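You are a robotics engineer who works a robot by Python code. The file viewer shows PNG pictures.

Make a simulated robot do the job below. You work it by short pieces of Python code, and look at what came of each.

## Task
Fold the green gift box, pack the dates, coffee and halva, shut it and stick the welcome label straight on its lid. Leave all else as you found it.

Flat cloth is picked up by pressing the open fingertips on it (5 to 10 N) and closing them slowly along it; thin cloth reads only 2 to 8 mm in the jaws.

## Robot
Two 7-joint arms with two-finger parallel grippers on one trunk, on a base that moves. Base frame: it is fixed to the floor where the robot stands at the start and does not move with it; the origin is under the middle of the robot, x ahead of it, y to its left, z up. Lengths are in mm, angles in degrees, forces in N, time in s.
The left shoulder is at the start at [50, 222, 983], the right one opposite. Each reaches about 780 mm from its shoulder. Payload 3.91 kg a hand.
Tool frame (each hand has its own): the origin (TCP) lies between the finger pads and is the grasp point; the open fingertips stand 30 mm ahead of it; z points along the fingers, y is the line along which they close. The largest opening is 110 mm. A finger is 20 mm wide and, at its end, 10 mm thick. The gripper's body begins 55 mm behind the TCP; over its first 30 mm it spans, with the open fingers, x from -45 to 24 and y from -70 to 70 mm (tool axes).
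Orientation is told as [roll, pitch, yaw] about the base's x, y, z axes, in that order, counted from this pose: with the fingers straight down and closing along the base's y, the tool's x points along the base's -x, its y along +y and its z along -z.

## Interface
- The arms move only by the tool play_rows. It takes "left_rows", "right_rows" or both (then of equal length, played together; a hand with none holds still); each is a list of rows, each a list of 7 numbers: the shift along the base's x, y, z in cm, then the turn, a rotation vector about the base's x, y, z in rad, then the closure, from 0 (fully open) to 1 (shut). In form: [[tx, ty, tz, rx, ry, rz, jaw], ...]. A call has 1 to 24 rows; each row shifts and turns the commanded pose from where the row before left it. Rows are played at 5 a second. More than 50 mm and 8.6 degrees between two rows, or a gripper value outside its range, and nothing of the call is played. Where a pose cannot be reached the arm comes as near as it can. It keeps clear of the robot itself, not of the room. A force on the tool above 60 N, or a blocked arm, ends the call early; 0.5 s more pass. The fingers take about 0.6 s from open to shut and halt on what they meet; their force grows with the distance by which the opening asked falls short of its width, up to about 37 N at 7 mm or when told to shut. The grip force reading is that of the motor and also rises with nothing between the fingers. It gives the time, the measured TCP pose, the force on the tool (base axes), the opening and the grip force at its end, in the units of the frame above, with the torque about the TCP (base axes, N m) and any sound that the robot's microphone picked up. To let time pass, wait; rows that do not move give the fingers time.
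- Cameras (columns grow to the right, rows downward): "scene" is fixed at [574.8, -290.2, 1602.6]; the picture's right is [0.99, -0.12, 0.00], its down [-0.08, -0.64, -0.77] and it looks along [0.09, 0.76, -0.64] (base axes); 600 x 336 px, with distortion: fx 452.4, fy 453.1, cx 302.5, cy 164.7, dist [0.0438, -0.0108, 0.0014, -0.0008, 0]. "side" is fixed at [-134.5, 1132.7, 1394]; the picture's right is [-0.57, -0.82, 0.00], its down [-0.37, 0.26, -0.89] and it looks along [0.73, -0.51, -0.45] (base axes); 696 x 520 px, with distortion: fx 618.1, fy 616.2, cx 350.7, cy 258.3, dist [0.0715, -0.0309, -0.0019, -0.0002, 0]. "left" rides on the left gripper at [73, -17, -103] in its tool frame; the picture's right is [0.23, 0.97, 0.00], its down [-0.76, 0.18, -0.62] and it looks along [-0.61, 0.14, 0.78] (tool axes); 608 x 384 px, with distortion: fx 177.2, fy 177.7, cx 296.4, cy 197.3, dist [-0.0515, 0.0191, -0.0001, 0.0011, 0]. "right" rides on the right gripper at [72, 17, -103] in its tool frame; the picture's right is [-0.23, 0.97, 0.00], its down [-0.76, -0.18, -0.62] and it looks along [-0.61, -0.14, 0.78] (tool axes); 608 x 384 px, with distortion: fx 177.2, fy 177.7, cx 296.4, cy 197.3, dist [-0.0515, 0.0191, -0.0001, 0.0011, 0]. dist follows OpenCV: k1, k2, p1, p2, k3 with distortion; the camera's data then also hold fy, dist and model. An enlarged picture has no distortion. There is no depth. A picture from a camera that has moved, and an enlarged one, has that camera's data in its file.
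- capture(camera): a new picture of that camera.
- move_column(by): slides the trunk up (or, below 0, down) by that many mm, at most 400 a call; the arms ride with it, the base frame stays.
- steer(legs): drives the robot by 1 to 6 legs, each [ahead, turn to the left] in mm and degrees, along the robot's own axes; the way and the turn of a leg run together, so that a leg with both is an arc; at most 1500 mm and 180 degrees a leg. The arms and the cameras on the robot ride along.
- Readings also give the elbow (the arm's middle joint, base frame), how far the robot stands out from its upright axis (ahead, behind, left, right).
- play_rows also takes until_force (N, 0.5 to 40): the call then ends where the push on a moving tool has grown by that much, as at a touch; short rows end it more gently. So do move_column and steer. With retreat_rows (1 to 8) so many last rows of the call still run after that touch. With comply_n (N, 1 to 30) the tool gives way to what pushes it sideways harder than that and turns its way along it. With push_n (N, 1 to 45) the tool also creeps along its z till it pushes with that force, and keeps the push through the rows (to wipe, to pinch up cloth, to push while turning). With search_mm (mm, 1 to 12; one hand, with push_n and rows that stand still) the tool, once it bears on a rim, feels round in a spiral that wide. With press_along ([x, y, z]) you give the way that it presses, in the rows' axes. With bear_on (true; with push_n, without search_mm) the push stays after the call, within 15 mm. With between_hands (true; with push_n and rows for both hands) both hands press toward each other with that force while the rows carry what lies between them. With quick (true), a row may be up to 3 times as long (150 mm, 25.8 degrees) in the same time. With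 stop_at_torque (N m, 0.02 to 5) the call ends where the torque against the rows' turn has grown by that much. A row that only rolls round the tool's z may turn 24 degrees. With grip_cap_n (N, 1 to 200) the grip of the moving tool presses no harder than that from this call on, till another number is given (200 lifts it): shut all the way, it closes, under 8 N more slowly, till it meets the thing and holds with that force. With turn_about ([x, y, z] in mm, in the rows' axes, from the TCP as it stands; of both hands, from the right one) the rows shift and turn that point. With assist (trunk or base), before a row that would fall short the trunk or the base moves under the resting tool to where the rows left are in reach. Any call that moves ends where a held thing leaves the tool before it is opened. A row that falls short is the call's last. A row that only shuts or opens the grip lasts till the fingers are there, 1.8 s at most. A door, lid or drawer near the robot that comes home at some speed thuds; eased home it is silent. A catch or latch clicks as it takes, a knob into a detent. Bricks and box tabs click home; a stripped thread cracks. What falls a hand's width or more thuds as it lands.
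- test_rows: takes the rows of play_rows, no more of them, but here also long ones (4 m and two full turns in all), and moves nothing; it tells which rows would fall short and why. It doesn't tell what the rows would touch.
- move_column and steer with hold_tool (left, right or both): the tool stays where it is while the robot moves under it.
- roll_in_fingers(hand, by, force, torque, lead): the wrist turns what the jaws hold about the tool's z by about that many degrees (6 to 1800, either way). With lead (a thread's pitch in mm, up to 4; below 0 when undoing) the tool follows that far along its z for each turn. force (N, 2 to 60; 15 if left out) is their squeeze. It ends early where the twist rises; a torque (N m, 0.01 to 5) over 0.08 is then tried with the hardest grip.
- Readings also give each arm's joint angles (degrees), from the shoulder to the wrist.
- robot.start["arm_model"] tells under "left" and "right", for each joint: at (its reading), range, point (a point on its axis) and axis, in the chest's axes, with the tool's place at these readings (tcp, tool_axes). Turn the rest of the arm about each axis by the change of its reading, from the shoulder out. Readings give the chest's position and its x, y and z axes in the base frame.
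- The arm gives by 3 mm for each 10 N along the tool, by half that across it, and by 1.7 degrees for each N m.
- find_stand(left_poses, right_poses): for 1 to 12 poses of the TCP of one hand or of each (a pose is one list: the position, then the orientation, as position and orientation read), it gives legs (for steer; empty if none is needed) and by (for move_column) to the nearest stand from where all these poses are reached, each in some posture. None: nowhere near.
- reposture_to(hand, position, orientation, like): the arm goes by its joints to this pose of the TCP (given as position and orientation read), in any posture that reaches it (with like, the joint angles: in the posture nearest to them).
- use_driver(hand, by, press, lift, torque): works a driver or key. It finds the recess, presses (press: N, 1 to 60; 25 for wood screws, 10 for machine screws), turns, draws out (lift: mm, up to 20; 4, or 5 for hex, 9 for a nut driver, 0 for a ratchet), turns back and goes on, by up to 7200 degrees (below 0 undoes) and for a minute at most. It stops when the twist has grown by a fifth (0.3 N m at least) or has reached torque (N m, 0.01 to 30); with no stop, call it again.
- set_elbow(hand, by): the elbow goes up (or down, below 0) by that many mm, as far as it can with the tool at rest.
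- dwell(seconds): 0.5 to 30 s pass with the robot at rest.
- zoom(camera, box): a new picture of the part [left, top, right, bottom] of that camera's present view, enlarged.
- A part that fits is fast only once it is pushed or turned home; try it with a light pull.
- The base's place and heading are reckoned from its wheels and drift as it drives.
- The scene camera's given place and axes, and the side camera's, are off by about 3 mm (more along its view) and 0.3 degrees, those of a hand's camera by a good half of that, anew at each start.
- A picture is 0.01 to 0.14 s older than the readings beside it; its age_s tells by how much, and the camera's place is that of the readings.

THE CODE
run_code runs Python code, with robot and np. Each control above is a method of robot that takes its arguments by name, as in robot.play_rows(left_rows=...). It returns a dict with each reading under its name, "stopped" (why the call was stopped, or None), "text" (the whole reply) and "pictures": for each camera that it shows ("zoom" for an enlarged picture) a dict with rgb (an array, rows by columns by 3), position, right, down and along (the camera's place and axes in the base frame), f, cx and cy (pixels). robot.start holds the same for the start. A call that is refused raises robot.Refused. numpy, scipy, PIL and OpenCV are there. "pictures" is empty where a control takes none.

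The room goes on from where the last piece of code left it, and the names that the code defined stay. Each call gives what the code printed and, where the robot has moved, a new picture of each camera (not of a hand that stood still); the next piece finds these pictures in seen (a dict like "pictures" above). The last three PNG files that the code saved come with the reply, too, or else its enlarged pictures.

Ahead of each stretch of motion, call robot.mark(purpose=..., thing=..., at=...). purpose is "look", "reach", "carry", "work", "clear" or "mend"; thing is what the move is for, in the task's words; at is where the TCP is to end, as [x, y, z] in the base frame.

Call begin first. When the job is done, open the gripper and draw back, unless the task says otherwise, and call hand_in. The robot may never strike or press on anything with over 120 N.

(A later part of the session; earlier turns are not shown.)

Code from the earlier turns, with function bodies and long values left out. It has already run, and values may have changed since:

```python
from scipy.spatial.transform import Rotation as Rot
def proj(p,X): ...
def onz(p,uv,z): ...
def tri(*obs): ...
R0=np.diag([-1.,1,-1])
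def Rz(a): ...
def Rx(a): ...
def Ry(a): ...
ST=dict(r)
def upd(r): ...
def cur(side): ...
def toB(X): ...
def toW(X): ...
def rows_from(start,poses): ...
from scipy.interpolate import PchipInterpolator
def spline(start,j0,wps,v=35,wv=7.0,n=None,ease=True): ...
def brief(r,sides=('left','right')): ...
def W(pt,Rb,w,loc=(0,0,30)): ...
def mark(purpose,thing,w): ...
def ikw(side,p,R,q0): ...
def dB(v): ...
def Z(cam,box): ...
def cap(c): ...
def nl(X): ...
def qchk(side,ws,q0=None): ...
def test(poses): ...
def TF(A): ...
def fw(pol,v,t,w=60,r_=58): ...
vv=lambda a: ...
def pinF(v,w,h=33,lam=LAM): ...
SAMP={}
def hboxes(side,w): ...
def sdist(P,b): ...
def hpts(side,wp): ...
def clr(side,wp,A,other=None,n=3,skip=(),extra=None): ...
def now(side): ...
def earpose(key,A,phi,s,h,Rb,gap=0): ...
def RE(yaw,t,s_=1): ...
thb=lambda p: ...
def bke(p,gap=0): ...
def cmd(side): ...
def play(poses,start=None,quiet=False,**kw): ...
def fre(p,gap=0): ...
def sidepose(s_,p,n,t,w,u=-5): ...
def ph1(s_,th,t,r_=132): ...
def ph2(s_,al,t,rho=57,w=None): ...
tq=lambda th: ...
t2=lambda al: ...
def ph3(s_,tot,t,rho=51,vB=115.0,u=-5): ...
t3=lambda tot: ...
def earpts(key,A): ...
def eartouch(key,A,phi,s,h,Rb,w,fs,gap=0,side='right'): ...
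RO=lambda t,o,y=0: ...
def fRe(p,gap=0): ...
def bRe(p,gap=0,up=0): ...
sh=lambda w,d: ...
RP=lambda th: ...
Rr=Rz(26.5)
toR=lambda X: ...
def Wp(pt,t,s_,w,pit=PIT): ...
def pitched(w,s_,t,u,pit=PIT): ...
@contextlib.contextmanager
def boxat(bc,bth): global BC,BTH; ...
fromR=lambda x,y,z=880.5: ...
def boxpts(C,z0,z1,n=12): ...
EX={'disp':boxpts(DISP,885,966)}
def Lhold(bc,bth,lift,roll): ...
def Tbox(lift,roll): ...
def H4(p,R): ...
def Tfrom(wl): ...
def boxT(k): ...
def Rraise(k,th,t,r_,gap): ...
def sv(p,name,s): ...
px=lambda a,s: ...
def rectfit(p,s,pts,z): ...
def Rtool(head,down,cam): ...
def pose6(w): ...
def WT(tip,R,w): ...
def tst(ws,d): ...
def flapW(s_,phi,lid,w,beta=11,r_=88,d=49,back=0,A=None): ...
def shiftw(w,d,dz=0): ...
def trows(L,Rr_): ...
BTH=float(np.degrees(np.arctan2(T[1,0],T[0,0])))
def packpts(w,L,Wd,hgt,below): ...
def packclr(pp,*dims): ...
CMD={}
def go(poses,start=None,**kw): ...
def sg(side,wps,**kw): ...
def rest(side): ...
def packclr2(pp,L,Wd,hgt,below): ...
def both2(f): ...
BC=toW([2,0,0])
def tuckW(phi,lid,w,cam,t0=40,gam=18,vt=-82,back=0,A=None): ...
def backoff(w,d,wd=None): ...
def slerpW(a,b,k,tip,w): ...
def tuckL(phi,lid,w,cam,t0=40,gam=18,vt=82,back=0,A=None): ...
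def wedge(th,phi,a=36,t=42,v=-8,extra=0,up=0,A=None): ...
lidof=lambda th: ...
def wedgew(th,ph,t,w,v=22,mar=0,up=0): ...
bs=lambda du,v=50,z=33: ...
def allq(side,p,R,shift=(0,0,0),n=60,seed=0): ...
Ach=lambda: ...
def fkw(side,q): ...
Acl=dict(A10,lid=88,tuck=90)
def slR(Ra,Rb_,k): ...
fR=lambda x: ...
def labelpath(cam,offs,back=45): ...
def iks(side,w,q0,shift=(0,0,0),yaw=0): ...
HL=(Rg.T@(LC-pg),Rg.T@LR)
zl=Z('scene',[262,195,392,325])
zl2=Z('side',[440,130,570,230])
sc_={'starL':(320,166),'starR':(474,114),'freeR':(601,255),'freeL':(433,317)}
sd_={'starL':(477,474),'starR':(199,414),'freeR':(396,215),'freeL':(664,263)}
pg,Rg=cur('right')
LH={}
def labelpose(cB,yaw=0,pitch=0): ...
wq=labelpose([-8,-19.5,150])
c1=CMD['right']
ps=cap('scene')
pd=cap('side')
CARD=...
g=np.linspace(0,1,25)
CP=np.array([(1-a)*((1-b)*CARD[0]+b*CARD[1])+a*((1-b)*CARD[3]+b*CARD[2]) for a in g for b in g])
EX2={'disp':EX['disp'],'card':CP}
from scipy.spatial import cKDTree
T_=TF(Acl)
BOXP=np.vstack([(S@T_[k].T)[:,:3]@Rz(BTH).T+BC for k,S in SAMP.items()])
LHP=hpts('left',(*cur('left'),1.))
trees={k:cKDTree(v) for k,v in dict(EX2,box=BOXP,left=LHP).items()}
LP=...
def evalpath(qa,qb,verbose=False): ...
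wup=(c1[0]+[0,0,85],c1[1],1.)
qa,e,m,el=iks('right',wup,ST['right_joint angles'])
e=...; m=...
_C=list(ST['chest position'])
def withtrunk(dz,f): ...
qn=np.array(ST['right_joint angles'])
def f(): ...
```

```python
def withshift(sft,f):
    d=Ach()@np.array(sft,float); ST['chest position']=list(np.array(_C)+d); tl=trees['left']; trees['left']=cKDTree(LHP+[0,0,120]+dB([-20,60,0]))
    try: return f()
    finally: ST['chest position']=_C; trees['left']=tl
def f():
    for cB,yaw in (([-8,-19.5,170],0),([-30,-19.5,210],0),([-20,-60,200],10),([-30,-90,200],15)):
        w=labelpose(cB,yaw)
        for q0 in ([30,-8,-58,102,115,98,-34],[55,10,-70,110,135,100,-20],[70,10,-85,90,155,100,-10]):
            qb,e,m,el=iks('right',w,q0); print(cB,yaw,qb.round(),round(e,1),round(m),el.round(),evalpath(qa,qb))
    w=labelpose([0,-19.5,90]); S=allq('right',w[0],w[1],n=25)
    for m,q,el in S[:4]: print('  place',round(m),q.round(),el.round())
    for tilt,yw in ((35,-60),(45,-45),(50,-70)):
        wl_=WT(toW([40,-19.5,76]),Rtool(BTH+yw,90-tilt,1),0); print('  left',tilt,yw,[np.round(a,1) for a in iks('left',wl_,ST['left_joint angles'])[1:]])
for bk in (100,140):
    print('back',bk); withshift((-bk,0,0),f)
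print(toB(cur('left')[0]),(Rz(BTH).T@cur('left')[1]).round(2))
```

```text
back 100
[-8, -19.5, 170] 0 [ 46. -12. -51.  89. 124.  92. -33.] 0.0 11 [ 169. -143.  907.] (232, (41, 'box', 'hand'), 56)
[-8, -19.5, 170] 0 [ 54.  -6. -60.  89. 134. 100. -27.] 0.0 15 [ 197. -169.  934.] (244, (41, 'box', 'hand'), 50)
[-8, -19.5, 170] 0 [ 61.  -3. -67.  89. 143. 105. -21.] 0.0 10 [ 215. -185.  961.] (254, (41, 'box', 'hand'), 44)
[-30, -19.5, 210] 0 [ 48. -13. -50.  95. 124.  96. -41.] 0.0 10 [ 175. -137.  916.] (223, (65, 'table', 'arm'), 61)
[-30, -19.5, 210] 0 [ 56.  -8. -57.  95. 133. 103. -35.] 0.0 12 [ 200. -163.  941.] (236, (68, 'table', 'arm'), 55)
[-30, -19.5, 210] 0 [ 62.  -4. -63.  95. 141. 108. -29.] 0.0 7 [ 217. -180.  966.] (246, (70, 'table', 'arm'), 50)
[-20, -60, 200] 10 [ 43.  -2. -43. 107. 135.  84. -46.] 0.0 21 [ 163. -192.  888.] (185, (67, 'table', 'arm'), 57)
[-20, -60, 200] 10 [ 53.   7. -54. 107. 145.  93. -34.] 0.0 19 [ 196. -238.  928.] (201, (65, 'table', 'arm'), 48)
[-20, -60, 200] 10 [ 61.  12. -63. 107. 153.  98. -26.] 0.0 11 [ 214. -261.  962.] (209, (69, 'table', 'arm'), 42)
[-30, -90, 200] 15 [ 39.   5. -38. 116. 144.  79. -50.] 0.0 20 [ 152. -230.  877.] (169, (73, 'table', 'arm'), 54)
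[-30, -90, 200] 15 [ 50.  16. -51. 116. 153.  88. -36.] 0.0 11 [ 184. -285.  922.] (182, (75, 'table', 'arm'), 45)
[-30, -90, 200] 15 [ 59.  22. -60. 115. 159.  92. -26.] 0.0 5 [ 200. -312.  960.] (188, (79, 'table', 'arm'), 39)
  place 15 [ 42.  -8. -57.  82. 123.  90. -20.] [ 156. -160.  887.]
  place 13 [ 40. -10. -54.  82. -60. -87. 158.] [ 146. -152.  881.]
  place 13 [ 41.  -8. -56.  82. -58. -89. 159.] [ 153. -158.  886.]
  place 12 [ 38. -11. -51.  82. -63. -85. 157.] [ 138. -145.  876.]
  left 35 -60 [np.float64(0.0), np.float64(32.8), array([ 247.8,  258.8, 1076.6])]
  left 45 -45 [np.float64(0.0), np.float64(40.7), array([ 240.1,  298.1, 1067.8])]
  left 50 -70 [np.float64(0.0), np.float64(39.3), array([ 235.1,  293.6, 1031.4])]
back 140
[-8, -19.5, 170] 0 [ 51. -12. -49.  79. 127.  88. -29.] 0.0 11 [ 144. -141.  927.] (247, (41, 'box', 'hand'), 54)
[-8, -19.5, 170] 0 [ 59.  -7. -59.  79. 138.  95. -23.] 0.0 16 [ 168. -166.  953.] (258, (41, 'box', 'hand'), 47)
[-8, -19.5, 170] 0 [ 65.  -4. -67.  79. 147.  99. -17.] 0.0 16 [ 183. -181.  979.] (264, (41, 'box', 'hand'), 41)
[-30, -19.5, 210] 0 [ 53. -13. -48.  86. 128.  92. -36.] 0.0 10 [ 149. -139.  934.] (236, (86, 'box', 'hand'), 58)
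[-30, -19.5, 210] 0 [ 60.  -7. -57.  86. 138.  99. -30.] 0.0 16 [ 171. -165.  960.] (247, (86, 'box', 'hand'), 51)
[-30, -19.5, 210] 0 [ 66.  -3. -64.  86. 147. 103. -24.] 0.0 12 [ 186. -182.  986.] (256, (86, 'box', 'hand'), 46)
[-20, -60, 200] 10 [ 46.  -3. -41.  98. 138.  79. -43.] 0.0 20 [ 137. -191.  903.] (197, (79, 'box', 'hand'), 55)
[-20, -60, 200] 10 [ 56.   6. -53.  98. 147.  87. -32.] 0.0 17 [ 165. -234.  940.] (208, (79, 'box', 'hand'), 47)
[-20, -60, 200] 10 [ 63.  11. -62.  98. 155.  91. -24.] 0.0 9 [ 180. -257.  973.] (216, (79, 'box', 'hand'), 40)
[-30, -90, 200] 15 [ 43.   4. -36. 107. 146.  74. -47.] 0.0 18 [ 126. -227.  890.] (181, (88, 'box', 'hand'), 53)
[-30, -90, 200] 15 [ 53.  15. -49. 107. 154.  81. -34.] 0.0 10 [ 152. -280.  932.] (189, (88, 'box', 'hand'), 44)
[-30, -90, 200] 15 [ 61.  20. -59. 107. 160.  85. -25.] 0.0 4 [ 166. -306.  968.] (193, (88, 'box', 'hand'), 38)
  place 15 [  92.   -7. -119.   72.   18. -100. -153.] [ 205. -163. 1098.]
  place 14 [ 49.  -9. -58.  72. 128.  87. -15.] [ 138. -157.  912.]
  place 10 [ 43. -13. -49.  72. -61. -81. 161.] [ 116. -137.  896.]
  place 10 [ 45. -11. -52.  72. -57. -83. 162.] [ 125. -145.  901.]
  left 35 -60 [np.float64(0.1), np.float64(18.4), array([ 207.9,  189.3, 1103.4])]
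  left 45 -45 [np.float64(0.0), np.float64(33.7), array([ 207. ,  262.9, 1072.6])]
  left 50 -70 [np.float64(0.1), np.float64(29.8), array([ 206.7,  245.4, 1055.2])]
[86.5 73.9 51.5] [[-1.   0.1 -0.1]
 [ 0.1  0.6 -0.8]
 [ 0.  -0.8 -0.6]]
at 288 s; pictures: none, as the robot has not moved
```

```python
lidz=lambda u:75.7-(69-u)*0.036
def RL(tilt,yaw=0): return Rz(yaw)@Ry(-2.05)@Rx(-tilt)@Rz(90)@R0   # closing axis along u, camera on the upper (right) side
print(RL(35).round(2))
def f():
    for cB,yaw in (([-20,-60,200],10),([-30,-90,200],15),([-30,-90,240],15)):
        w=labelpose(cB,yaw)
        for q0 in ([30,-8,-58,102,115,98,-34],[55,10,-70,110,135,100,-20]):
            qb,e,m,el=iks('right',w,q0); print(cB,yaw,qb.round(),round(e,1),round(m),el.round(),evalpath(qa,qb))
    w=labelpose([0,-19.5,82],0,8); S=allq('right',w[0],w[1],n=20)
    for m,q,el in S[:2]: print('  place',round(m),q.round(),el.round())
    for tilt in (25,35,45):
        for u in (30,0):
            wl_=W([u,-19.5,lidz(u)+5],RL(tilt),0); q,e,m,el=iks('left',wl_,[63,24,-44,59,97,-79,-60]); print('  left',tilt,u,q.round(),round(e,1),round(m),el.round(),clr('left',wl_,Acl,other=w,n=3))
for sft in ((-60,0,0),(-80,0,0),(-100,0,0)):
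    print('shift',sft); withshift(sft,f)
```

```text
[[-0.  -1.   0. ]
 [-0.8  0.  -0.6]
 [ 0.6 -0.  -0.8]]
shift (-60, 0, 0)
[-20, -60, 200] 10 [ 39.  -3. -45. 115. 132.  89. -49.] 0.0 20 [ 189. -190.  875.] (176, (34, 'table', 'arm'), 59)
[-20, -60, 200] 10 [ 50.   6. -55. 115. 142.  99. -38.] 0.0 16 [ 227. -235.  914.] (196, (32, 'table', 'arm'), 51)
[-30, -90, 200] 15 [ 36.   5. -40. 124. 142.  84. -52.] 0.0 20 [ 179. -230.  865.] (160, (44, 'table', 'arm'), 56)
[-30, -90, 200] 15 [ 48.  16. -52. 124. 150.  94. -38.] 0.0 14 [ 215. -286.  912.] (178, (42, 'table', 'arm'), 47)
[-30, -90, 240] 15 [ 41.   1. -37. 124. 144.  88. -58.] 0.0 20 [ 200. -209.  884.] (162, (33, 'table', 'arm'), 60)
[-30, -90, 240] 15 [ 51.  12. -47. 124. 152.  96. -45.] 0.0 12 [ 230. -264.  923.] (179, (34, 'table', 'arm'), 51)
  place 15 [ 40.  -8. -58.  92. -53. -98. 149.] [ 187. -161.  879.]
  place 14 [ 37.  -9. -56.  92. 124.  96. -33.] [ 178. -154.  873.]
  left 25 30 [ 109.   19. -111.   84.   90.  -47. -172.] 94.3 0 [ 267.  304. 1184.] [(-0.3, 'lid', 'tip+'), (27.6, 'b', 'tip-'), (45.5, 'otherhand', 'body')]
  left 25 0 [ 108.   20. -107.   88.   90.  -51. -172.] 82.1 0 [ 266.  311. 1178.] [(-1.3, 'lid', 'tip+'), (15.9, 'otherhand', 'body'), (57.5, 'b', 'tip-')]
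  left 35 30 [ 76.   8. -45.  53.  74. -86. 137.] 0.0 29 [ 284.  253. 1040.] [(-1.8, 'lid', 'tip+'), (27.5, 'b', 'tip-'), (45.2, 'otherhand', 'body')]
  left 35 0 [ 70.   8. -39.  66.  67. -91. 143.] 0.0 24 [ 275.  256. 1009.] [(-2.7, 'lid', 'tip+'), (15.2, 'otherhand', 'body'), (56.0, 'tuck', 'body')]
  left 45 30 [ 71.  12. -44.  59.  81. -79. 135.] 0.0 35 [ 275.  277. 1017.] [(-3.1, 'lid', 'tip+'), (27.5, 'b', 'tip-'), (45.2, 'otherhand', 'body')]
  left 45 0 [ 64.  12. -36.  70.  73. -84. 141.] 0.0 31 [264. 276. 985.] [(-3.9, 'lid', 'tip+'), (15.2, 'otherhand', 'body'), (43.3, 'tuck', 'body')]
shift (-80, 0, 0)
[-20, -60, 200] 10 [ 41.  -2. -44. 111. 134.  86. -47.] 0.0 21 [ 176. -192.  882.] (180, (51, 'table', 'arm'), 58)
[-20, -60, 200] 10 [ 52.   7. -55. 111. 144.  96. -36.] 0.0 19 [ 212. -237.  921.] (198, (49, 'table', 'arm'), 50)
[-30, -90, 200] 15 [ 38.   5. -39. 120. 143.  82. -51.] 0.0 21 [ 166. -231.  871.] (164, (60, 'table', 'arm'), 55)
[-30, -90, 200] 15 [ 49.  16. -51. 120. 152.  91. -37.] 0.0 12 [ 199. -287.  917.] (180, (59, 'table', 'arm'), 46)
[-30, -90, 240] 15 [ 43.   1. -36. 120. 146.  85. -57.] 0.0 18 [ 185. -211.  889.] (164, (50, 'table', 'arm'), 59)
[-30, -90, 240] 15 [ 52.  12. -46. 120. 154.  93. -44.] 0.0 10 [ 213. -266.  928.] (181, (51, 'table', 'arm'), 50)
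  place 15 [  47.   -5.  -62.   88.  -45. -100.  154.] [ 192. -172.  902.]
  place 15 [ 42.  -8. -57.  88. -52. -96. 150.] [ 175. -159.  887.]
  left 25 30 [ 109.   17. -113.   81.   90.  -44. -172.] 102.1 0 [ 248.  295. 1185.] [(-0.3, 'lid', 'tip+'), (27.6, 'b', 'tip-'), (45.5, 'otherhand', 'body')]
  left 25 0 [ 108.   19. -109.   85.   90.  -48. -172.] 89.9 0 [ 248.  303. 1181.] [(-1.3, 'lid', 'tip+'), (15.9, 'otherhand', 'body'), (57.5, 'b', 'tip-')]
  left 35 30 [ 81.   5. -50.  42.  78. -83. 132.] 0.0 28 [ 268.  239. 1063.] [(-1.8, 'lid', 'tip+'), (27.5, 'b', 'tip-'), (45.2, 'otherhand', 'body')]
  left 35 0 [ 74.   8. -43.  57.  71. -87. 139.] 0.0 28 [ 261.  252. 1029.] [(-2.7, 'lid', 'tip+'), (15.2, 'otherhand', 'body'), (56.0, 'tuck', 'body')]
  left 45 30 [ 76.  10. -47.  49.  85. -77. 130.] 0.0 33 [ 262.  265. 1038.] [(-3.1, 'lid', 'tip+'), (27.5, 'b', 'tip-'), (45.2, 'otherhand', 'body')]
  left 45 0 [ 69.  12. -41.  62.  78. -80. 137.] 0.0 35 [ 252.  275. 1006.] [(-3.9, 'lid', 'tip+'), (15.2, 'otherhand', 'body'), (43.3, 'tuck', 'body')]
shift (-100, 0, 0)
[-20, -60, 200] 10 [ 43.  -2. -43. 107. 135.  84. -46.] 0.0 21 [ 163. -192.  888.] (185, (67, 'table', 'arm'), 57)
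[-20, -60, 200] 10 [ 53.   7. -54. 107. 145.  93. -34.] 0.0 19 [ 196. -238.  928.] (201, (65, 'table', 'arm'), 48)
[-30, -90, 200] 15 [ 39.   5. -38. 116. 144.  79. -50.] 0.0 20 [ 152. -230.  877.] (169, (73, 'table', 'arm'), 54)
[-30, -90, 200] 15 [ 50.  16. -51. 116. 153.  88. -36.] 0.0 11 [ 184. -285.  922.] (182, (75, 'table', 'arm'), 45)
[-30, -90, 240] 15 [ 44.   1. -35. 115. 147.  82. -56.] 0.0 17 [ 171. -212.  895.] (168, (67, 'table', 'arm'), 58)
[-30, -90, 240] 15 [ 53.  12. -46. 115. 155.  90. -43.] 0.0 9 [ 196. -267.  933.] (183, (68, 'table', 'arm'), 49)
  place 16 [ 49.  -6. -62.  83. -43. -98. 156.] [ 181. -171.  912.]
  place 15 [ 45.  -8. -57.  83. 131.  94. -27.] [ 165. -158.  897.]
  left 25 30 [ 109.   15. -116.   78.   90.  -41. -172.] 109.9 0 [ 230.  287. 1186.] [(-0.3, 'lid', 'tip+'), (27.6, 'b', 'tip-'), (45.5, 'otherhand', 'body')]
  left 25 0 [ 109.   17. -112.   82.   90.  -46. -172.] 97.7 0 [ 229.  295. 1183.] [(-1.3, 'lid', 'tip+'), (15.9, 'otherhand', 'body'), (57.5, 'b', 'tip-')]
  left 35 30 [ 87.  -0. -53.  25.  83. -81. 123.] 0.0 23 [ 250.  209. 1093.] [(-1.8, 'lid', 'tip+'), (27.5, 'b', 'tip-'), (45.2, 'otherhand', 'body')]
  left 35 0 [ 79.   6. -48.  47.  76. -84. 135.] 0.0 29 [ 247.  242. 1052.] [(-2.7, 'lid', 'tip+'), (15.2, 'otherhand', 'body'), (56.0, 'tuck', 'body')]
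  left 45 30 [ 80.   6. -50.  36.  88. -76. 123.] 0.0 29 [ 248.  243. 1061.] [(-3.1, 'lid', 'tip+'), (27.5, 'b', 'tip-'), (45.2, 'otherhand', 'body')]
  left 45 0 [ 74.  11. -46.  53.  82. -78. 133.] 0.0 34 [ 239.  267. 1027.] [(-3.9, 'lid', 'tip+'), (15.2, 'otherhand', 'body'), (43.3, 'tuck', 'body')]
at 288 s; pictures: none, as the robot has not moved
```

```python
cl_=cur('left'); RLw=W([0,0,0],RL(40),0)[1]
Lw=[WT(toW([97,58,48]),cl_[1],0),WT(toW([112,68,100]),slR(cl_[1],RLw,0.18),0),WT(toW([122,75,150]),slR(cl_[1],RLw,0.4),0)]
CMD.pop('left',None)
PL_=sg('left',Lw,v=30,wv=7); n=len(PL_)
PR_=sg('right',[wup],n=n)
print(n,[clr('left',w,Acl,n=1) for w in PL_]); qchk('left',PL_)
ok=test({'left':PL_,'right':PR_})
if ok:
    mark('carry','welcome label',wup)
    r=go({'left':PL_,'right':PR_})
    for s_ in np.linspace(0,85,4): print(clr('left',(cur('left')[0]-Rr[:,0]*s_,cur('left')[1],1.),Acl,n=1))
```

```text
8 [[(13.7, 'b', 'tip-')], [(21.2, 'b', 'tip+')], [(25.9, 'b', 'tip+')], [(34.2, 'b', 'tip+')], [(47.5, 'b', 'tip+')], [(61.0, 'b', 'tip+')], [(72.6, 'b', 'tip+')], [(81.6, 'b', 'tip+')]]
[ 68.  24. -46.  55. 100. -81.  25.] 0.0 elbowB [-135.  357.  124.]
[ 70.  24. -46.  54. 100. -82.  30.] 0.0 elbowB [-132.  357.  135.]
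[ 72.  25. -47.  53. 100. -83.  37.] 0.0 elbowB [-129.  358.  146.]
[ 75.  25. -47.  53. 101. -83.  44.] 0.0 elbowB [-127.  359.  158.]
[ 77.  25. -48.  52. 101. -84.  51.] 0.0 elbowB [-124.  359.  169.]
[ 80.  25. -50.  51. 101. -84.  58.] 0.0 elbowB [-123.  358.  180.]
[ 82.  25. -51.  51. 102. -85.  64.] 0.0 elbowB [-122.  358.  189.]
[ 83.  25. -52.  50. 102. -85.  68.] 0.0 elbowB [-121.  357.  197.]
TEST: every row is in reach
left tipB [122.1  74.1 150.7] zdir [ -1. -75. -66.] F(B) [-0.   0.8  0.9] T(B)*100 [0. 0. 2.] w 0.0 q [ 80.  24. -46.  50.  97. -87.  68.]
right tipB [-205.  -450.   208.4] zdir [85. 52. -1.] F(B) [-0.1 -0.2  0.3] T(B)*100 [3.3 2.5 2. ] w 0.5 q [ 154.  116. -129.   88.  146.  -69.   22.]
t: 290.0 | left joints allow a turn about the tool's z of: [240.0, -100.0] | right joints allow a turn about the tool's z of: [160.0, -200.0]
[(82.3, 'b', 'tip+')]
[(70.2, 'b', 'tip+')]
[(64.1, 'iL', 'tip+')]
[(63.3, 'iL', 'tip+')]
at 290 s; pictures: scene, right, left, side
```

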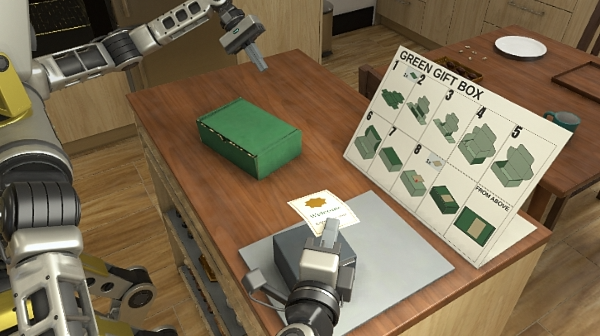

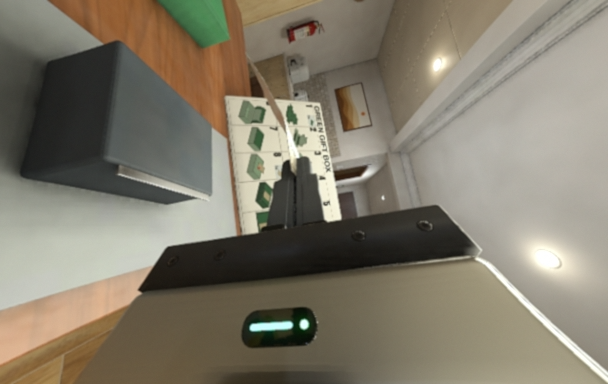

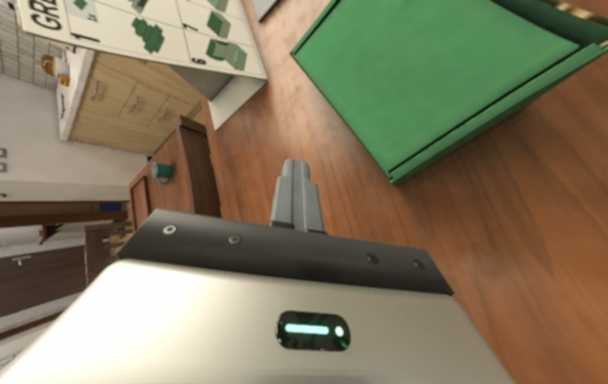

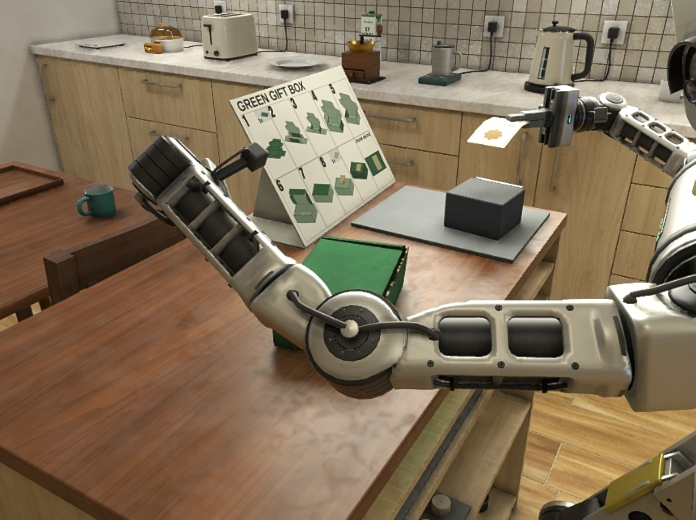

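```python
ps=cap('scene'); c=proj(ps,toW([0,0,50]))[0]; zsB=Z('scene',[c[0]-62,c[1]-42,c[0]+62,c[1]+52]); plB=cap('left')
robot.mark(purpose='carry',thing='welcome label',at=[float(a) for a in (cur('right')[0]-Rr[:,0]*85).round(1)])
r=upd(robot.steer(legs=[[-85,0]])); CMD.clear(); brief(r); print(ST['robot x, y, heading'],ST['chest position'])
sv(zsB,'a.png',2)
```

```text
left tipB [ 40.6  91.8 151.3] zdir [ -1. -75. -66.] F(B) [0.1 0.  0.4] T(B)*100 [-0.6 -0.8  1. ] w 0.0 q [ 80.  24. -46.  50.  97. -87.  68.]
right tipB [-287.2 -431.2  206.9] zdir [85. 52. -1.] F(B) [ 0.   1.3 -0.1] T(B)*100 [-0.5 -2.2  5. ] w 0.5 q [ 154.  116. -129.   88.  146.  -69.   22.]
t: 291.3
[26.5, 375.0, 26.2] [25.9, 375.6, 1107.0]
at 291 s; pictures: scene, right, left, side, a.png
```

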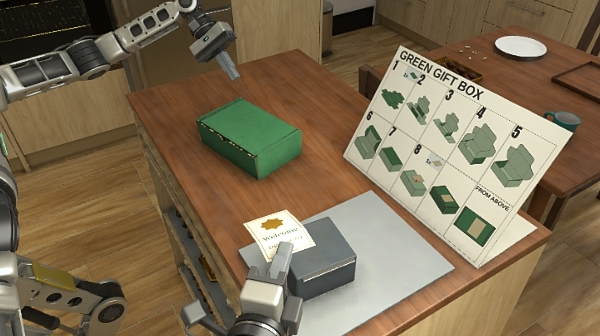

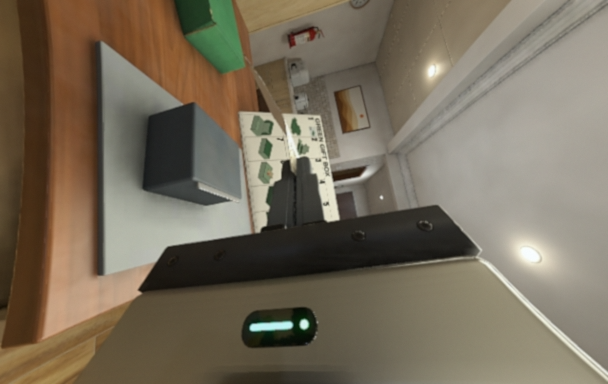

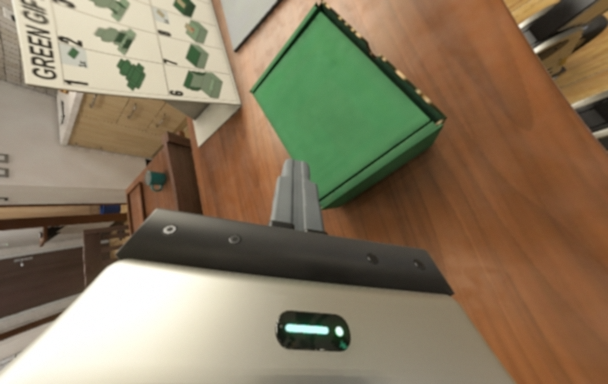

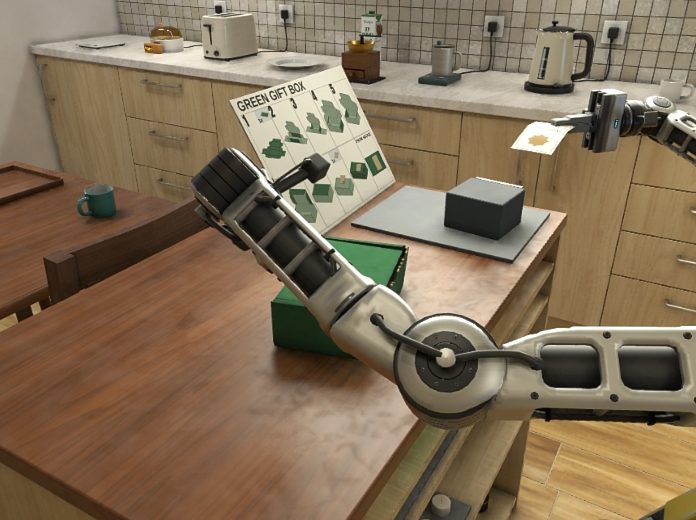

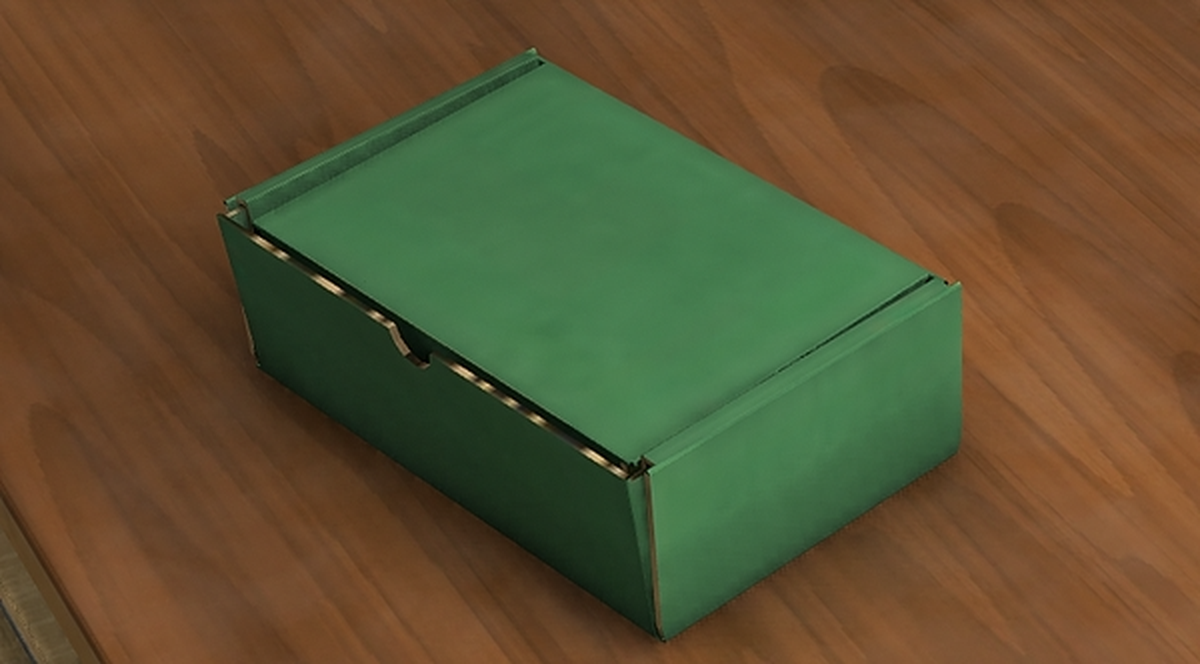

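```python
for nm,p_,z in (('bl',(545,61),75.9),('br',(929,276),75.9),('fr',(632,462),71.3),('fl',(252,222),71.3),('wall br',(960,284),77.2),('wall fr',(650,472),77.2),('wall bl',(533,48),77.2),('wall fl',(224,204),77.2),('foot fr',(663,638),0),('foot fl',(258,366),0)):
    print(nm,toB(onz(zsB,px(p_,2),BC[2]+z)).round(1))
c1=cur('right'); LHP=hpts('left',(*cur('left'),1.)); trees['left']=cKDTree(LHP); qn=np.array(ST['right_joint angles']); _C=list(ST['chest position'])
for cB,yaw in (([-20,-60,200],10),([-30,-90,200],15),([-30,-70,190],12)):
    w=labelpose(cB,yaw)
    for q0 in ([30,-8,-58,102,115,98,-34],[45,5,-60,110,130,95,-30]):
        qb,e,m,el=iks('right',w,q0); print(cB,yaw,qb.round(),round(e,1),round(m),el.round(),evalpath(qn,qb))
wq=labelpose([-8,-19.5,150]); wz=labelpose([0,-19.5,82],0,8)
for hm,xm,k in ((1100,480,0.45),(1100,520,0.4),(1060,500,0.45),(1140,500,0.4),(1100,460,0.3)):
    wps=[(fR([xm-60,-400,hm]),slR(c1[1],wq[1],k*0.4),1.),(fR([xm,-200,hm]),slR(c1[1],wq[1],k),1.),wq]
    P=sg('right',wps,v=40,wv=7); print(hm,xm,k,len(P),trows(None,P+[wz]))
```

```text
bl [ 65.6 106.3  75.9]
br [  65.8 -100.8   75.9]
fr [ -72.  -100.1   71.3]
fl [-74.7 103.7  71.3]
wall br [  68.5 -113.3   77.2]
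wall fr [ -76.  -114.1   77.2]
wall bl [ 67.3 115.3  77.2]
wall fl [-79.4 112.7  77.2]
foot fr [ -72.3 -108.9    0. ]
foot fl [-75.  116.8   0. ]
[-20, -60, 200] 10 [ 40.  -2. -45. 111. 134.  85. -46.] 0.0 21 [ 169. -195.  888.] (182, (59, 'table', 'arm'), 57)
[-20, -60, 200] 10 [ 45.   3. -50. 111. 138.  90. -40.] 0.0 25 [ 188. -219.  906.] (192, (59, 'table', 'arm'), 53)
[-30, -90, 200] 15 [ 37.   6. -40. 119. 143.  80. -49.] 0.0 21 [ 158. -235.  878.] (166, (68, 'table', 'arm'), 55)
[-30, -90, 200] 15 [ 42.  12. -45. 119. 147.  85. -42.] 0.0 17 [ 176. -265.  899.] (174, (69, 'table', 'arm'), 50)
[-30, -70, 190] 12 [ 37.   2. -44. 115. 136.  83. -46.] 0.0 25 [ 158. -214.  877.] (174, (64, 'table', 'arm'), 56)
[-30, -70, 190] 12 [ 43.   7. -50. 115. 140.  89. -40.] 0.0 24 [ 179. -241.  897.] (183, (63, 'table', 'arm'), 51)
1100 480 0.45 17 right hand would fall short: row 6, 7, 8, 9, 11, 12, 13, 14, 15, 16, 17, 18 (row 6: joint 3, 5 at its end (1 is at the shoulder); short by 25.0 mm and 2.0 degrees; another posture of the arm reaches the last pose; with assist the robot looks for a place from which the rows are in reach)
1100 520 0.4 18 right hand would fall short: row 4, 5, 6, 7, 8, 9, 10, 11, 12, 13, 14, 15, 16, 17, 18, 19 (row 4: joint 3, 5 at its end (1 is at the shoulder); short by 34.0 mm and 2.0 degrees; another posture of the arm reaches the last pose; with assist the robot looks for a place from which the rows are in reach)
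1060 500 0.45 17 right hand would fall short: row 4, 5, 6, 7, 8, 9, 10, 11, 12, 13, 14, 15, 16, 17, 18 (row 4: joint 3, 5 at its end (1 is at the shoulder); short by 31.0 mm and 2.0 degrees; another posture of the arm reaches the last pose; with assist the robot looks for a place from which the rows are in reach)
1140 500 0.4 18 right hand would fall short: row 5, 6, 7, 11, 12, 13, 14, 15, 16, 17, 18, 19 (row 5: joint 3, 5 at its end (1 is at the shoulder); short by 11.0 mm and 1.0 degrees; another posture of the arm reaches the last pose; with assist the robot looks for a place from which the rows are in reach)
1100 460 0.3 18 right hand would fall short: row 6, 7, 8, 9, 11, 12, 13, 14, 15, 16, 17, 18, 19 (row 6: joint 3, 5 at its end (1 is at the shoulder); short by 11.0 mm and 0.0 degrees; another posture of the arm reaches the last pose; with assist the robot looks for a place from which the rows are in reach)
at 291 s; pictures: scene, side
```

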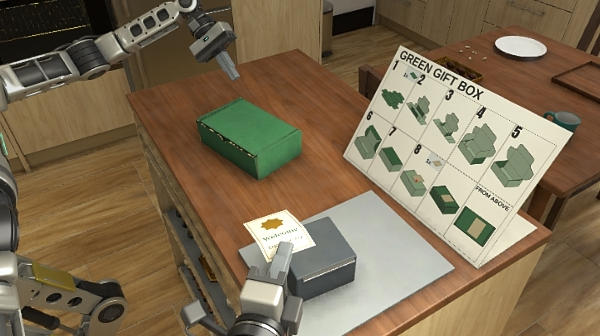

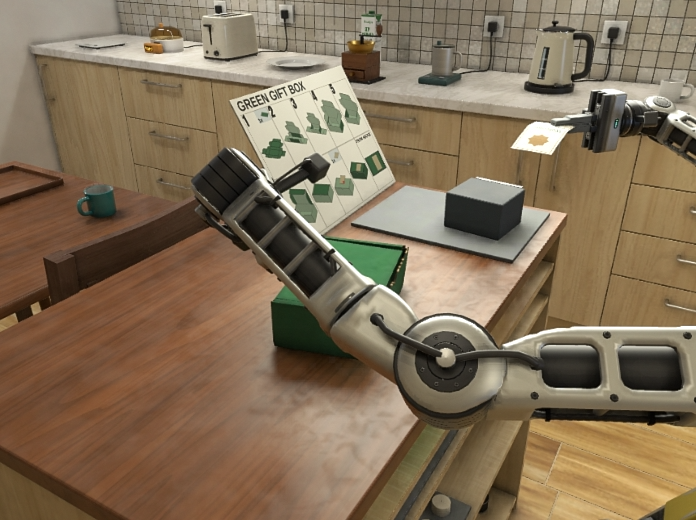

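```python
wv_=labelpose([-30,-70,190],12); qb,e,m,el=iks('right',wv_,[42,3,-56,110,130,93,-32]); print(qb.round(),e,m,el); print(evalpath(qn,qb,True))
mark('carry','welcome label',wv_)
p6=pose6(wv_)
r=upd(robot.reposture_to(hand='right',position=p6[:3],orientation=p6[3:],like=[float(a) for a in qb])); CMD.pop('right',None); brief(r); print(toR(ST['right_elbow']),ST['chest position'])
```

```text
[ 41.   6. -48. 115. 139.  87. -42.] 0.005502612063857978 25.105784944563794 [ 172.6 -233.   890.7]
0.0 [ 311. -487. 1088.] [73. 69. -1.] elb [ -71. -493.  998.] (98, 'disp', 'label')
0.08 [ 347. -486. 1131.] [81. 58. -7.] elb [ -63. -508. 1045.] (120, 'disp', 'label')
0.17 [ 391. -459. 1170.] [85. 51. -7.] elb [ -40. -515. 1087.] (141, 'disp', 'label')
0.25 [ 435. -410. 1198.] [87. 49. -4.] elb [  -5. -515. 1119.] (163, 'disp', 'label')
0.33 [ 474. -343. 1213.] [86. 50.  3.] elb [  38. -506. 1137.] (175, 'disp', 'hand')
0.42 [ 500. -267. 1217.] [84. 53. 13.] elb [  84. -490. 1141.] (166, 'disp', 'hand')
0.5 [ 510. -192. 1213.] [80. 54. 24.] elb [ 129. -468. 1129.] (139, 'disp', 'hand')
0.58 [ 508. -127. 1205.] [78. 52. 35.] elb [ 168. -439. 1103.] (133, 'disp', 'arm')
0.67 [ 497.  -80. 1196.] [78. 44. 44.] elb [ 197. -404. 1066.] (118, 'disp', 'arm')
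0.75 [ 484.  -53. 1182.] [82. 30. 48.] elb [ 213. -365. 1022.] (99, 'left', 'label')
0.83 [ 472.  -47. 1160.] [89. 11. 43.] elb [ 214. -323.  975.] (78, 'table', 'arm')
0.92 [ 459.  -55. 1123.] [96. -8. 27.] elb [ 200. -279.  930.] (63, 'table', 'arm')
1.0 [ 440.  -69. 1071.] [ 97. -24.  -1.] elb [ 173. -233.  891.] (72, 'table', 'arm')
(181, (63, 'table', 'arm'), 53)
Traceback (most recent call last):
  File "code169", line 4, in <module>
    r=upd(robot.reposture_to(hand='right',position=p6[:3],orientation=p6[3:],like=[float(a) for a in qb])); CMD.pop('right',None); brief(r); print(toR(ST['right_elbow']),ST['chest position'])
          ~~~~~~~~~~~~~~~~~~^^^^^^^^^^^^^^^^^^^^^^^^^^^^^^^^^^^^^^^^^^^^^^^^^^^^^^^^^^^^^^^^^^^^^^^^^^^^^
Refused: it found no way there; nothing moved
at 291 s; pictures: scene, side
```

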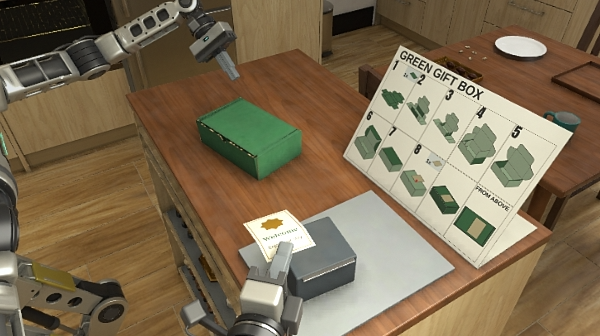

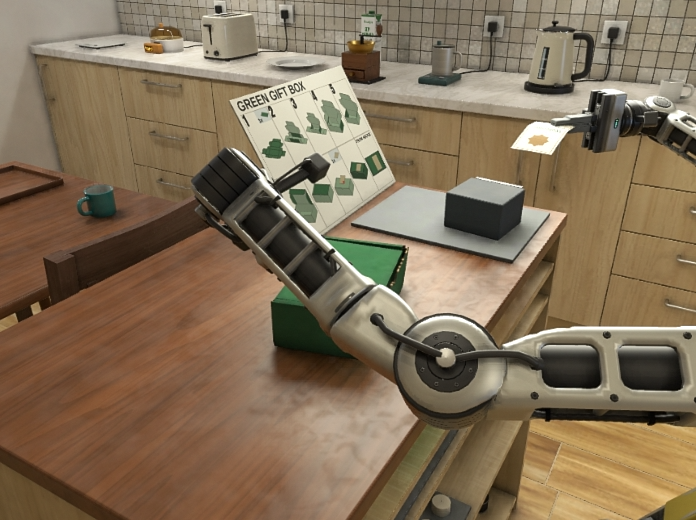

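```python
def devpar(qa,qb):
    pa=fkw('right',qa)[0][0]; pb=fkw('right',qb)[0][0]
    return round(max(np.linalg.norm(fkw('right',qa+(qb-qa)*s)[0][0]-(pa+(pb-pa)*s)) for s in np.linspace(0,1,11)))
print(devpar(qn,qb))
res=[]
for cB,yaw,pit in (([-30,-90,200],20,0),([-20,-90,230],25,0),([-10,-100,240],30,-10),([0,-80,240],30,-15),([0,-60,230],25,-15),([-10,-120,250],35,-10),([0,-140,250],40,0),([0,-60,220],35,-10)):
    w=labelpose(cB,yaw,pit)
    for q0 in ([42,3,-56,110,130,70,-32],[55,25,-65,110,150,70,-20]):
        q_,e,m,el=iks('right',w,q0); print(cB,yaw,pit,q_.round(),round(e,1),round(m),el.round(),devpar(qn,q_),evalpath(qn,q_))
```

```text
211
[-30, -90, 200] 20 0 [ 37.  11. -39. 121. 151.  78. -48.] 0.0 13 [ 159. -262.  882.] 210 (163, (74, 'table', 'arm'), 51)
[-30, -90, 200] 20 0 [ 48.  21. -51. 121. 156.  84. -35.] 0.0 8 [ 186. -312.  927.] 189 (173, (75, 'table', 'arm'), 42)
[-20, -90, 230] 25 0 [ 41.  11. -34. 121. 161.  75. -54.] 0.0 3 [ 173. -264.  895.] 215 (164, (69, 'table', 'arm'), 51)
[-20, -90, 230] 25 0 [ 48.  20. -42. 121. 164.  79. -43.] 0.0 0 [ 189. -306.  927.] 194 (170, (72, 'table', 'arm'), 45)
[-10, -100, 240] 30 -10 [ 42.  23. -39. 119. 161.  62. -34.] 0.0 3 [ 166. -325.  912.] 173 (144, (80, 'table', 'arm'), 41)
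[-10, -100, 240] 30 -10 [ 53.  33. -52. 119. 162.  66. -20.] 0.0 2 [ 182. -366.  961.] 156 (147, (94, 'box', 'hand'), 33)
[0, -80, 240] 30 -15 [ 41.  19. -41. 115. 151.  58. -28.] 0.0 13 [ 167. -303.  902.] 167 (138, (70, 'table', 'arm'), 41)
[0, -80, 240] 30 -15 [ 52.  28. -54. 115. 153.  64. -14.] 0.0 11 [ 188. -345.  950.] 152 (145, (78, 'box', 'hand'), 34)
[0, -60, 230] 25 -15 [ 40.  12. -43. 113. 141.  63. -28.] 0.0 23 [ 167. -264.  889.] 177 (144, (65, 'table', 'arm'), 45)
[0, -60, 230] 25 -15 [ 51.  21. -57. 113. 146.  72. -15.] 0.0 18 [ 196. -308.  937.] 164 (157, (68, 'table', 'arm'), 38)
[-10, -120, 250] 35 -10 [ 76.  49. -79. 119. 164.  60.   6.] 9.0 0 [ 174. -428. 1060.] 131 (130, (98, 'disp', 'label'), 19)
[-10, -120, 250] 35 -10 [ 76.  49. -79. 119. 164.  60.   6.] 9.0 0 [ 174. -429. 1061.] 130 (130, (98, 'disp', 'label'), 19)
[0, -140, 250] 40 0 [ 136.   40. -147.  115.  164.   46.   51.] 14.7 0 [ 143. -400. 1266.] 98 (93, (98, 'disp', 'label'), 2)
[0, -140, 250] 40 0 [ 136.   40. -147.  115.  164.   46.   51.] 14.7 0 [ 143. -400. 1266.] 98 (93, (98, 'disp', 'label'), 2)
[0, -60, 220] 35 -10 [ 43.  23. -44. 116. 159.  57. -30.] 0.0 5 [ 169. -320.  912.] 159 (145, (70, 'box', 'hand'), 38)
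[0, -60, 220] 35 -10 [ 53.  30. -57. 116. 160.  62. -16.] 0.0 4 [ 187. -354.  958.] 150 (148, (70, 'box', 'hand'), 32)
at 291 s; pictures: none, as the robot has not moved
```

```python
wv_=labelpose([-5,-70,225],25,-14); qb,e,m,el=iks('right',wv_,[53,22,-62,110,148,70,-20]); print(qb.round(),e,m,el,devpar(qn,qb)); print(evalpath(qn,qb,True))
mark('carry','welcome label',wv_)
p6=pose6(wv_)
r=upd(robot.reposture_to(hand='right',position=p6[:3],orientation=p6[3:],like=[float(a) for a in qb])); CMD.pop('right',None); brief(r); print(toR(ST['right_elbow']),ST['chest position'])
```

```text
[ 49.  22. -54. 114. 147.  71. -17.] 0.005134090693840487 17.418226532704978 [ 187.1 -314.3  929.4] 163
0.0 [ 311. -487. 1088.] [73. 69. -1.] elb [ -71. -493.  998.] (98, 'disp', 'label')
0.08 [ 341. -487. 1126.] [80. 60. -6.] elb [ -66. -506. 1039.] (121, 'disp', 'label')
0.17 [ 378. -467. 1160.] [85. 53. -7.] elb [ -49. -514. 1076.] (140, 'disp', 'label')
0.25 [ 417. -430. 1186.] [87. 50. -4.] elb [ -22. -516. 1106.] (155, 'disp', 'hand')
0.33 [ 454. -378. 1201.] [87. 49.  0.] elb [  12. -512. 1126.] (167, 'disp', 'hand')
0.42 [ 483. -317. 1206.] [86. 51.  7.] elb [  51. -503. 1135.] (167, 'disp', 'hand')
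0.5 [ 502. -253. 1203.] [84. 52. 15.] elb [  92. -488. 1131.] (150, 'disp', 'hand')
0.58 [ 510. -192. 1195.] [82. 51. 24.] elb [ 129. -468. 1116.] (133, 'disp', 'hand')
0.67 [ 509. -141. 1184.] [82. 48. 32.] elb [ 161. -444. 1090.] (121, 'disp', 'arm')
0.75 [ 503. -104. 1169.] [84. 40. 38.] elb [ 184. -416. 1055.] (111, 'disp', 'arm')
0.83 [ 493.  -82. 1151.] [88. 28. 39.] elb [ 197. -385. 1015.] (102, 'box', 'hand')
0.92 [ 483.  -74. 1125.] [94. 13. 33.] elb [ 198. -351.  972.] (86, 'table', 'arm')
1.0 [ 470.  -78. 1090.] [98. -3. 18.] elb [ 187. -314.  929.] (70, 'box', 'hand')
(153, (70, 'box', 'hand'), 38)
Traceback (most recent call last):
  File "code171", line 4, in <module>
    r=upd(robot.reposture_to(hand='right',position=p6[:3],orientation=p6[3:],like=[float(a) for a in qb])); CMD.pop('right',None); brief(r); print(toR(ST['right_elbow']),ST['chest position'])
          ~~~~~~~~~~~~~~~~~~^^^^^^^^^^^^^^^^^^^^^^^^^^^^^^^^^^^^^^^^^^^^^^^^^^^^^^^^^^^^^^^^^^^^^^^^^^^^^
Refused: it found no way there; nothing moved
at 291 s; pictures: scene, side
```

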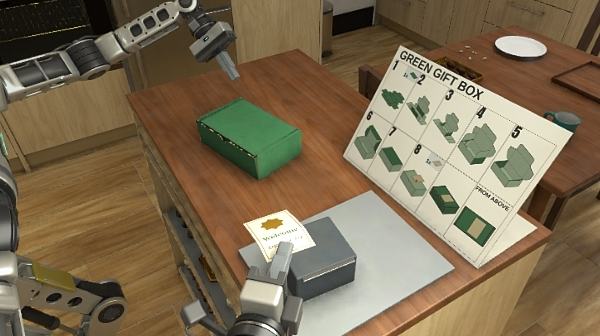

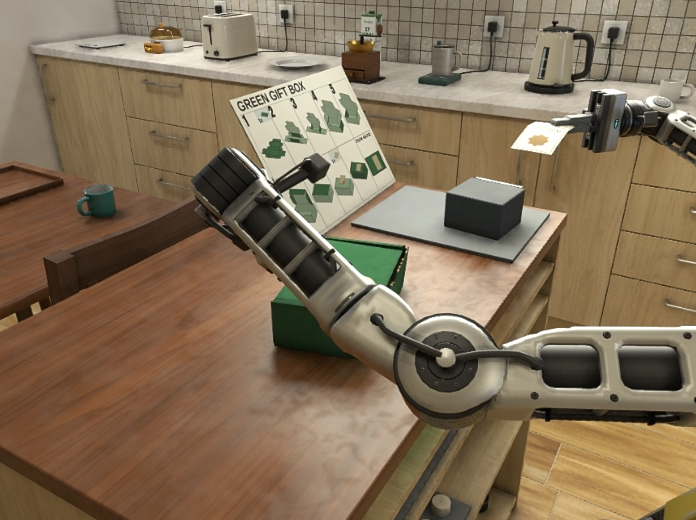

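```python
def jointposes(qs,n):
    qs=np.array(qs,float); t=np.r_[0,np.cumsum(np.abs(np.diff(qs,axis=0)).max(1))]; f=PchipInterpolator(t/t[-1],qs)
    p0,R0_=fkw('right',qs[0])[0]; dp=cur('right')[0]-p0
    return [(fkw('right',f(s))[0][0]+dp*(1-s),fkw('right',f(s))[0][1],1.) for s in np.arange(1,n+1)/n]
wq=labelpose([-12,-19.5,140]); wz=labelpose([-4,-19.5,82],0,8)
def tr(P): return trows(None,P)[:170]
for cB,yaw,pit,q0 in (([-5,-70,225],25,-14,[53,22,-62,110,148,70,-20]),([-30,-70,190],12,0,[42,3,-56,110,130,93,-32]),([-10,-100,240],30,-10,[55,25,-65,110,150,70,-20])):
    w=labelpose(cB,yaw,pit); q_,e,m,el=iks('right',w,q0)
    P=jointposes([qn,q_],18); P2=spline(P[-1][:2],1.,[wq,wz],n=5)
    print(cB,tr(P+P2))
```

```text
[-5, -70, 225] every row is in reach
[-30, -70, 190] every row is in reach
[-10, -100, 240] every row is in reach
at 291 s; pictures: scene, side
```

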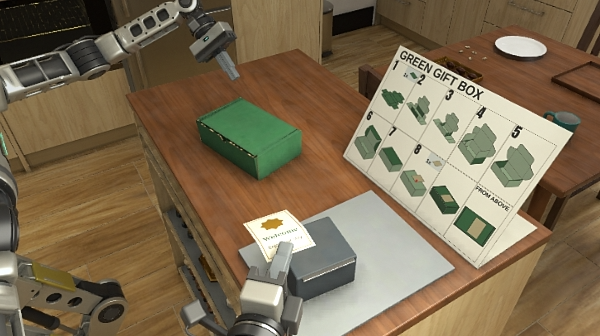

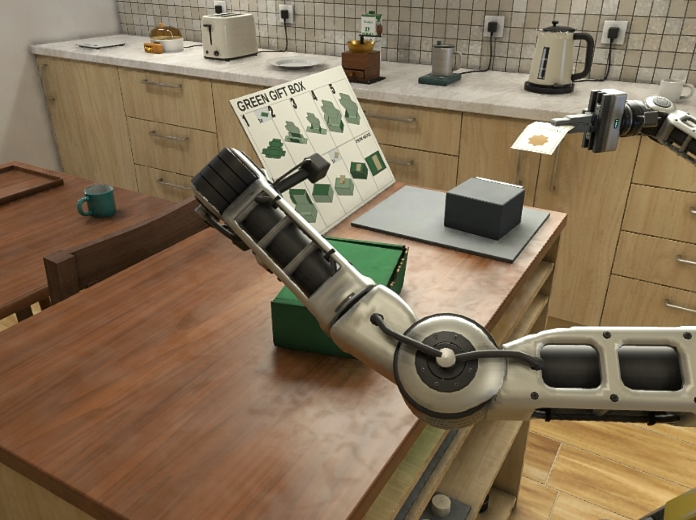

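```python
BC_old,BTH_old=BC.copy(),BTH
BC=toW([-3,2,0]); BTH=BTH+0.45
def resample(start,P,v=42,wv=7.2):
    Q=[start]+P; d=[max(np.linalg.norm(b[0]-a[0])/v,np.degrees(Rot.from_matrix(b[1]@a[1].T).magnitude())/wv) for a,b in zip(Q[:-1],Q[1:])]
    t=np.r_[0,np.cumsum(d)]; N=int(np.ceil(t[-1]*1.12)); s=np.arange(1,N+1)/N; s=(0.75*s+0.25*(0.5-0.5*np.cos(np.pi*s)))*t[-1]
    from scipy.spatial.transform import Slerp
    sl=Slerp(t,Rot.from_matrix([q[1] for q in Q])); Pp=np.array([q[0] for q in Q])
    return [(np.array([np.interp(a,t,Pp[:,k]) for k in range(3)]),sl(min(a,t[-1])).as_matrix(),1.) for a in s]
wq=labelpose([-8,-19.5,128]); wz=labelpose([0,-19.5,82],0,8)
w=labelpose([-10,-100,235],30,-8); q1_,e,m,el=iks('right',w,[58,30,-68,110,150,65,-15]); q2_,e,m,el=iks('right',wq,[48,-3,-60,95,133,95,-28]); print(q1_.round(),q2_.round(),m)
PR_=resample(cur('right'),jointposes([qn,q1_,q2_],60)); PR_[-1]=wq; n=len(PR_)
rr=np.array(rows_from(cur('right'),PR_)); print(n,np.linalg.norm(rr[:,:3],axis=1).max(),np.linalg.norm(rr[:,3:6],axis=1).max())
Lh=W([32,62,135],RL(40),0); PL_=sg('left',[Lh],n=12); PL_=PL_+[PL_[-1]]*(n-12)
for i in range(0,n,2): print(i,toR(PR_[i][0]).round(),round(np.degrees(np.arccos(PR_[i][1][2,1]))),clr('right',PR_[i],Acl,other=PL_[i],extra=EX2,n=2),round(cKDTree(hpts('left',PL_[i])).query(LP@PR_[i][1].T+PR_[i][0])[0].min()))
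print(clr('right',wq,Acl,other=Lh,n=3),clr('left',Lh,Acl,n=2))
test({'right':PR_,'left':PL_}); print(tr(PR_[-23:]+[wz]) if n<=23 else '')
```

```text
[ 49.  31. -47. 120. 164.  66. -26.] [ 43.  -6. -60.  91. 125.  96. -25.] 16.644605560284404
24 4.1572872994363 0.12527836887551663
0 [ 311. -486. 1108.] 4 [(136.3, 'disp', 'tip-'), (161.7, 'table', '')] 508
2 [ 318. -473. 1156.] 14 [(159.8, 'disp', 'body'), (203.0, 'table', '')] 502
4 [ 335. -438. 1207.] 25 [(181.2, 'disp', 'body'), (245.6, 'table', '')] 460
6 [ 363. -379. 1245.] 35 [(205.2, 'disp', 'body'), (265.3, 'table', '')] 391
8 [ 396. -308. 1260.] 41 [(206.1, 'disp', 'body'), (260.1, 'table', '')] 309
10 [ 431. -235. 1247.] 40 [(179.6, 'disp', 'wrist'), (225.0, 'table', '')] 225
12 [ 460. -189. 1207.] 30 [(158.1, 'disp', 'wrist'), (184.1, 'table', '')] 171
14 [ 473. -159. 1162.] 19 [(135.2, 'sR', 'body'), (135.9, 'f', 'body')] 147
16 [ 473. -126. 1118.] 9 [(99.1, 'f', 'body'), (99.9, 'sR', 'body')] 131
18 [ 471.  -89. 1074.] 9 [(68.4, 'f', 'body'), (72.5, 'lid', 'body')] 88
20 [ 475.  -60. 1032.] 7 [(29.2, 'f', 'body'), (35.0, 'lid', 'body')] 72
22 [ 461.  -24. 1010.] 3 [(18.9, 'f', 'body'), (26.3, 'lid', 'body')] 65
[(23.1, 'f', 'body'), (30.4, 'lid', 'body'), (30.4, 'tuck', 'body')] [(52.3, 'lid', 'tip+'), (59.3, 'b', 'tip-')]
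TEST: every row is in reach
at 291 s; pictures: scene, side
```

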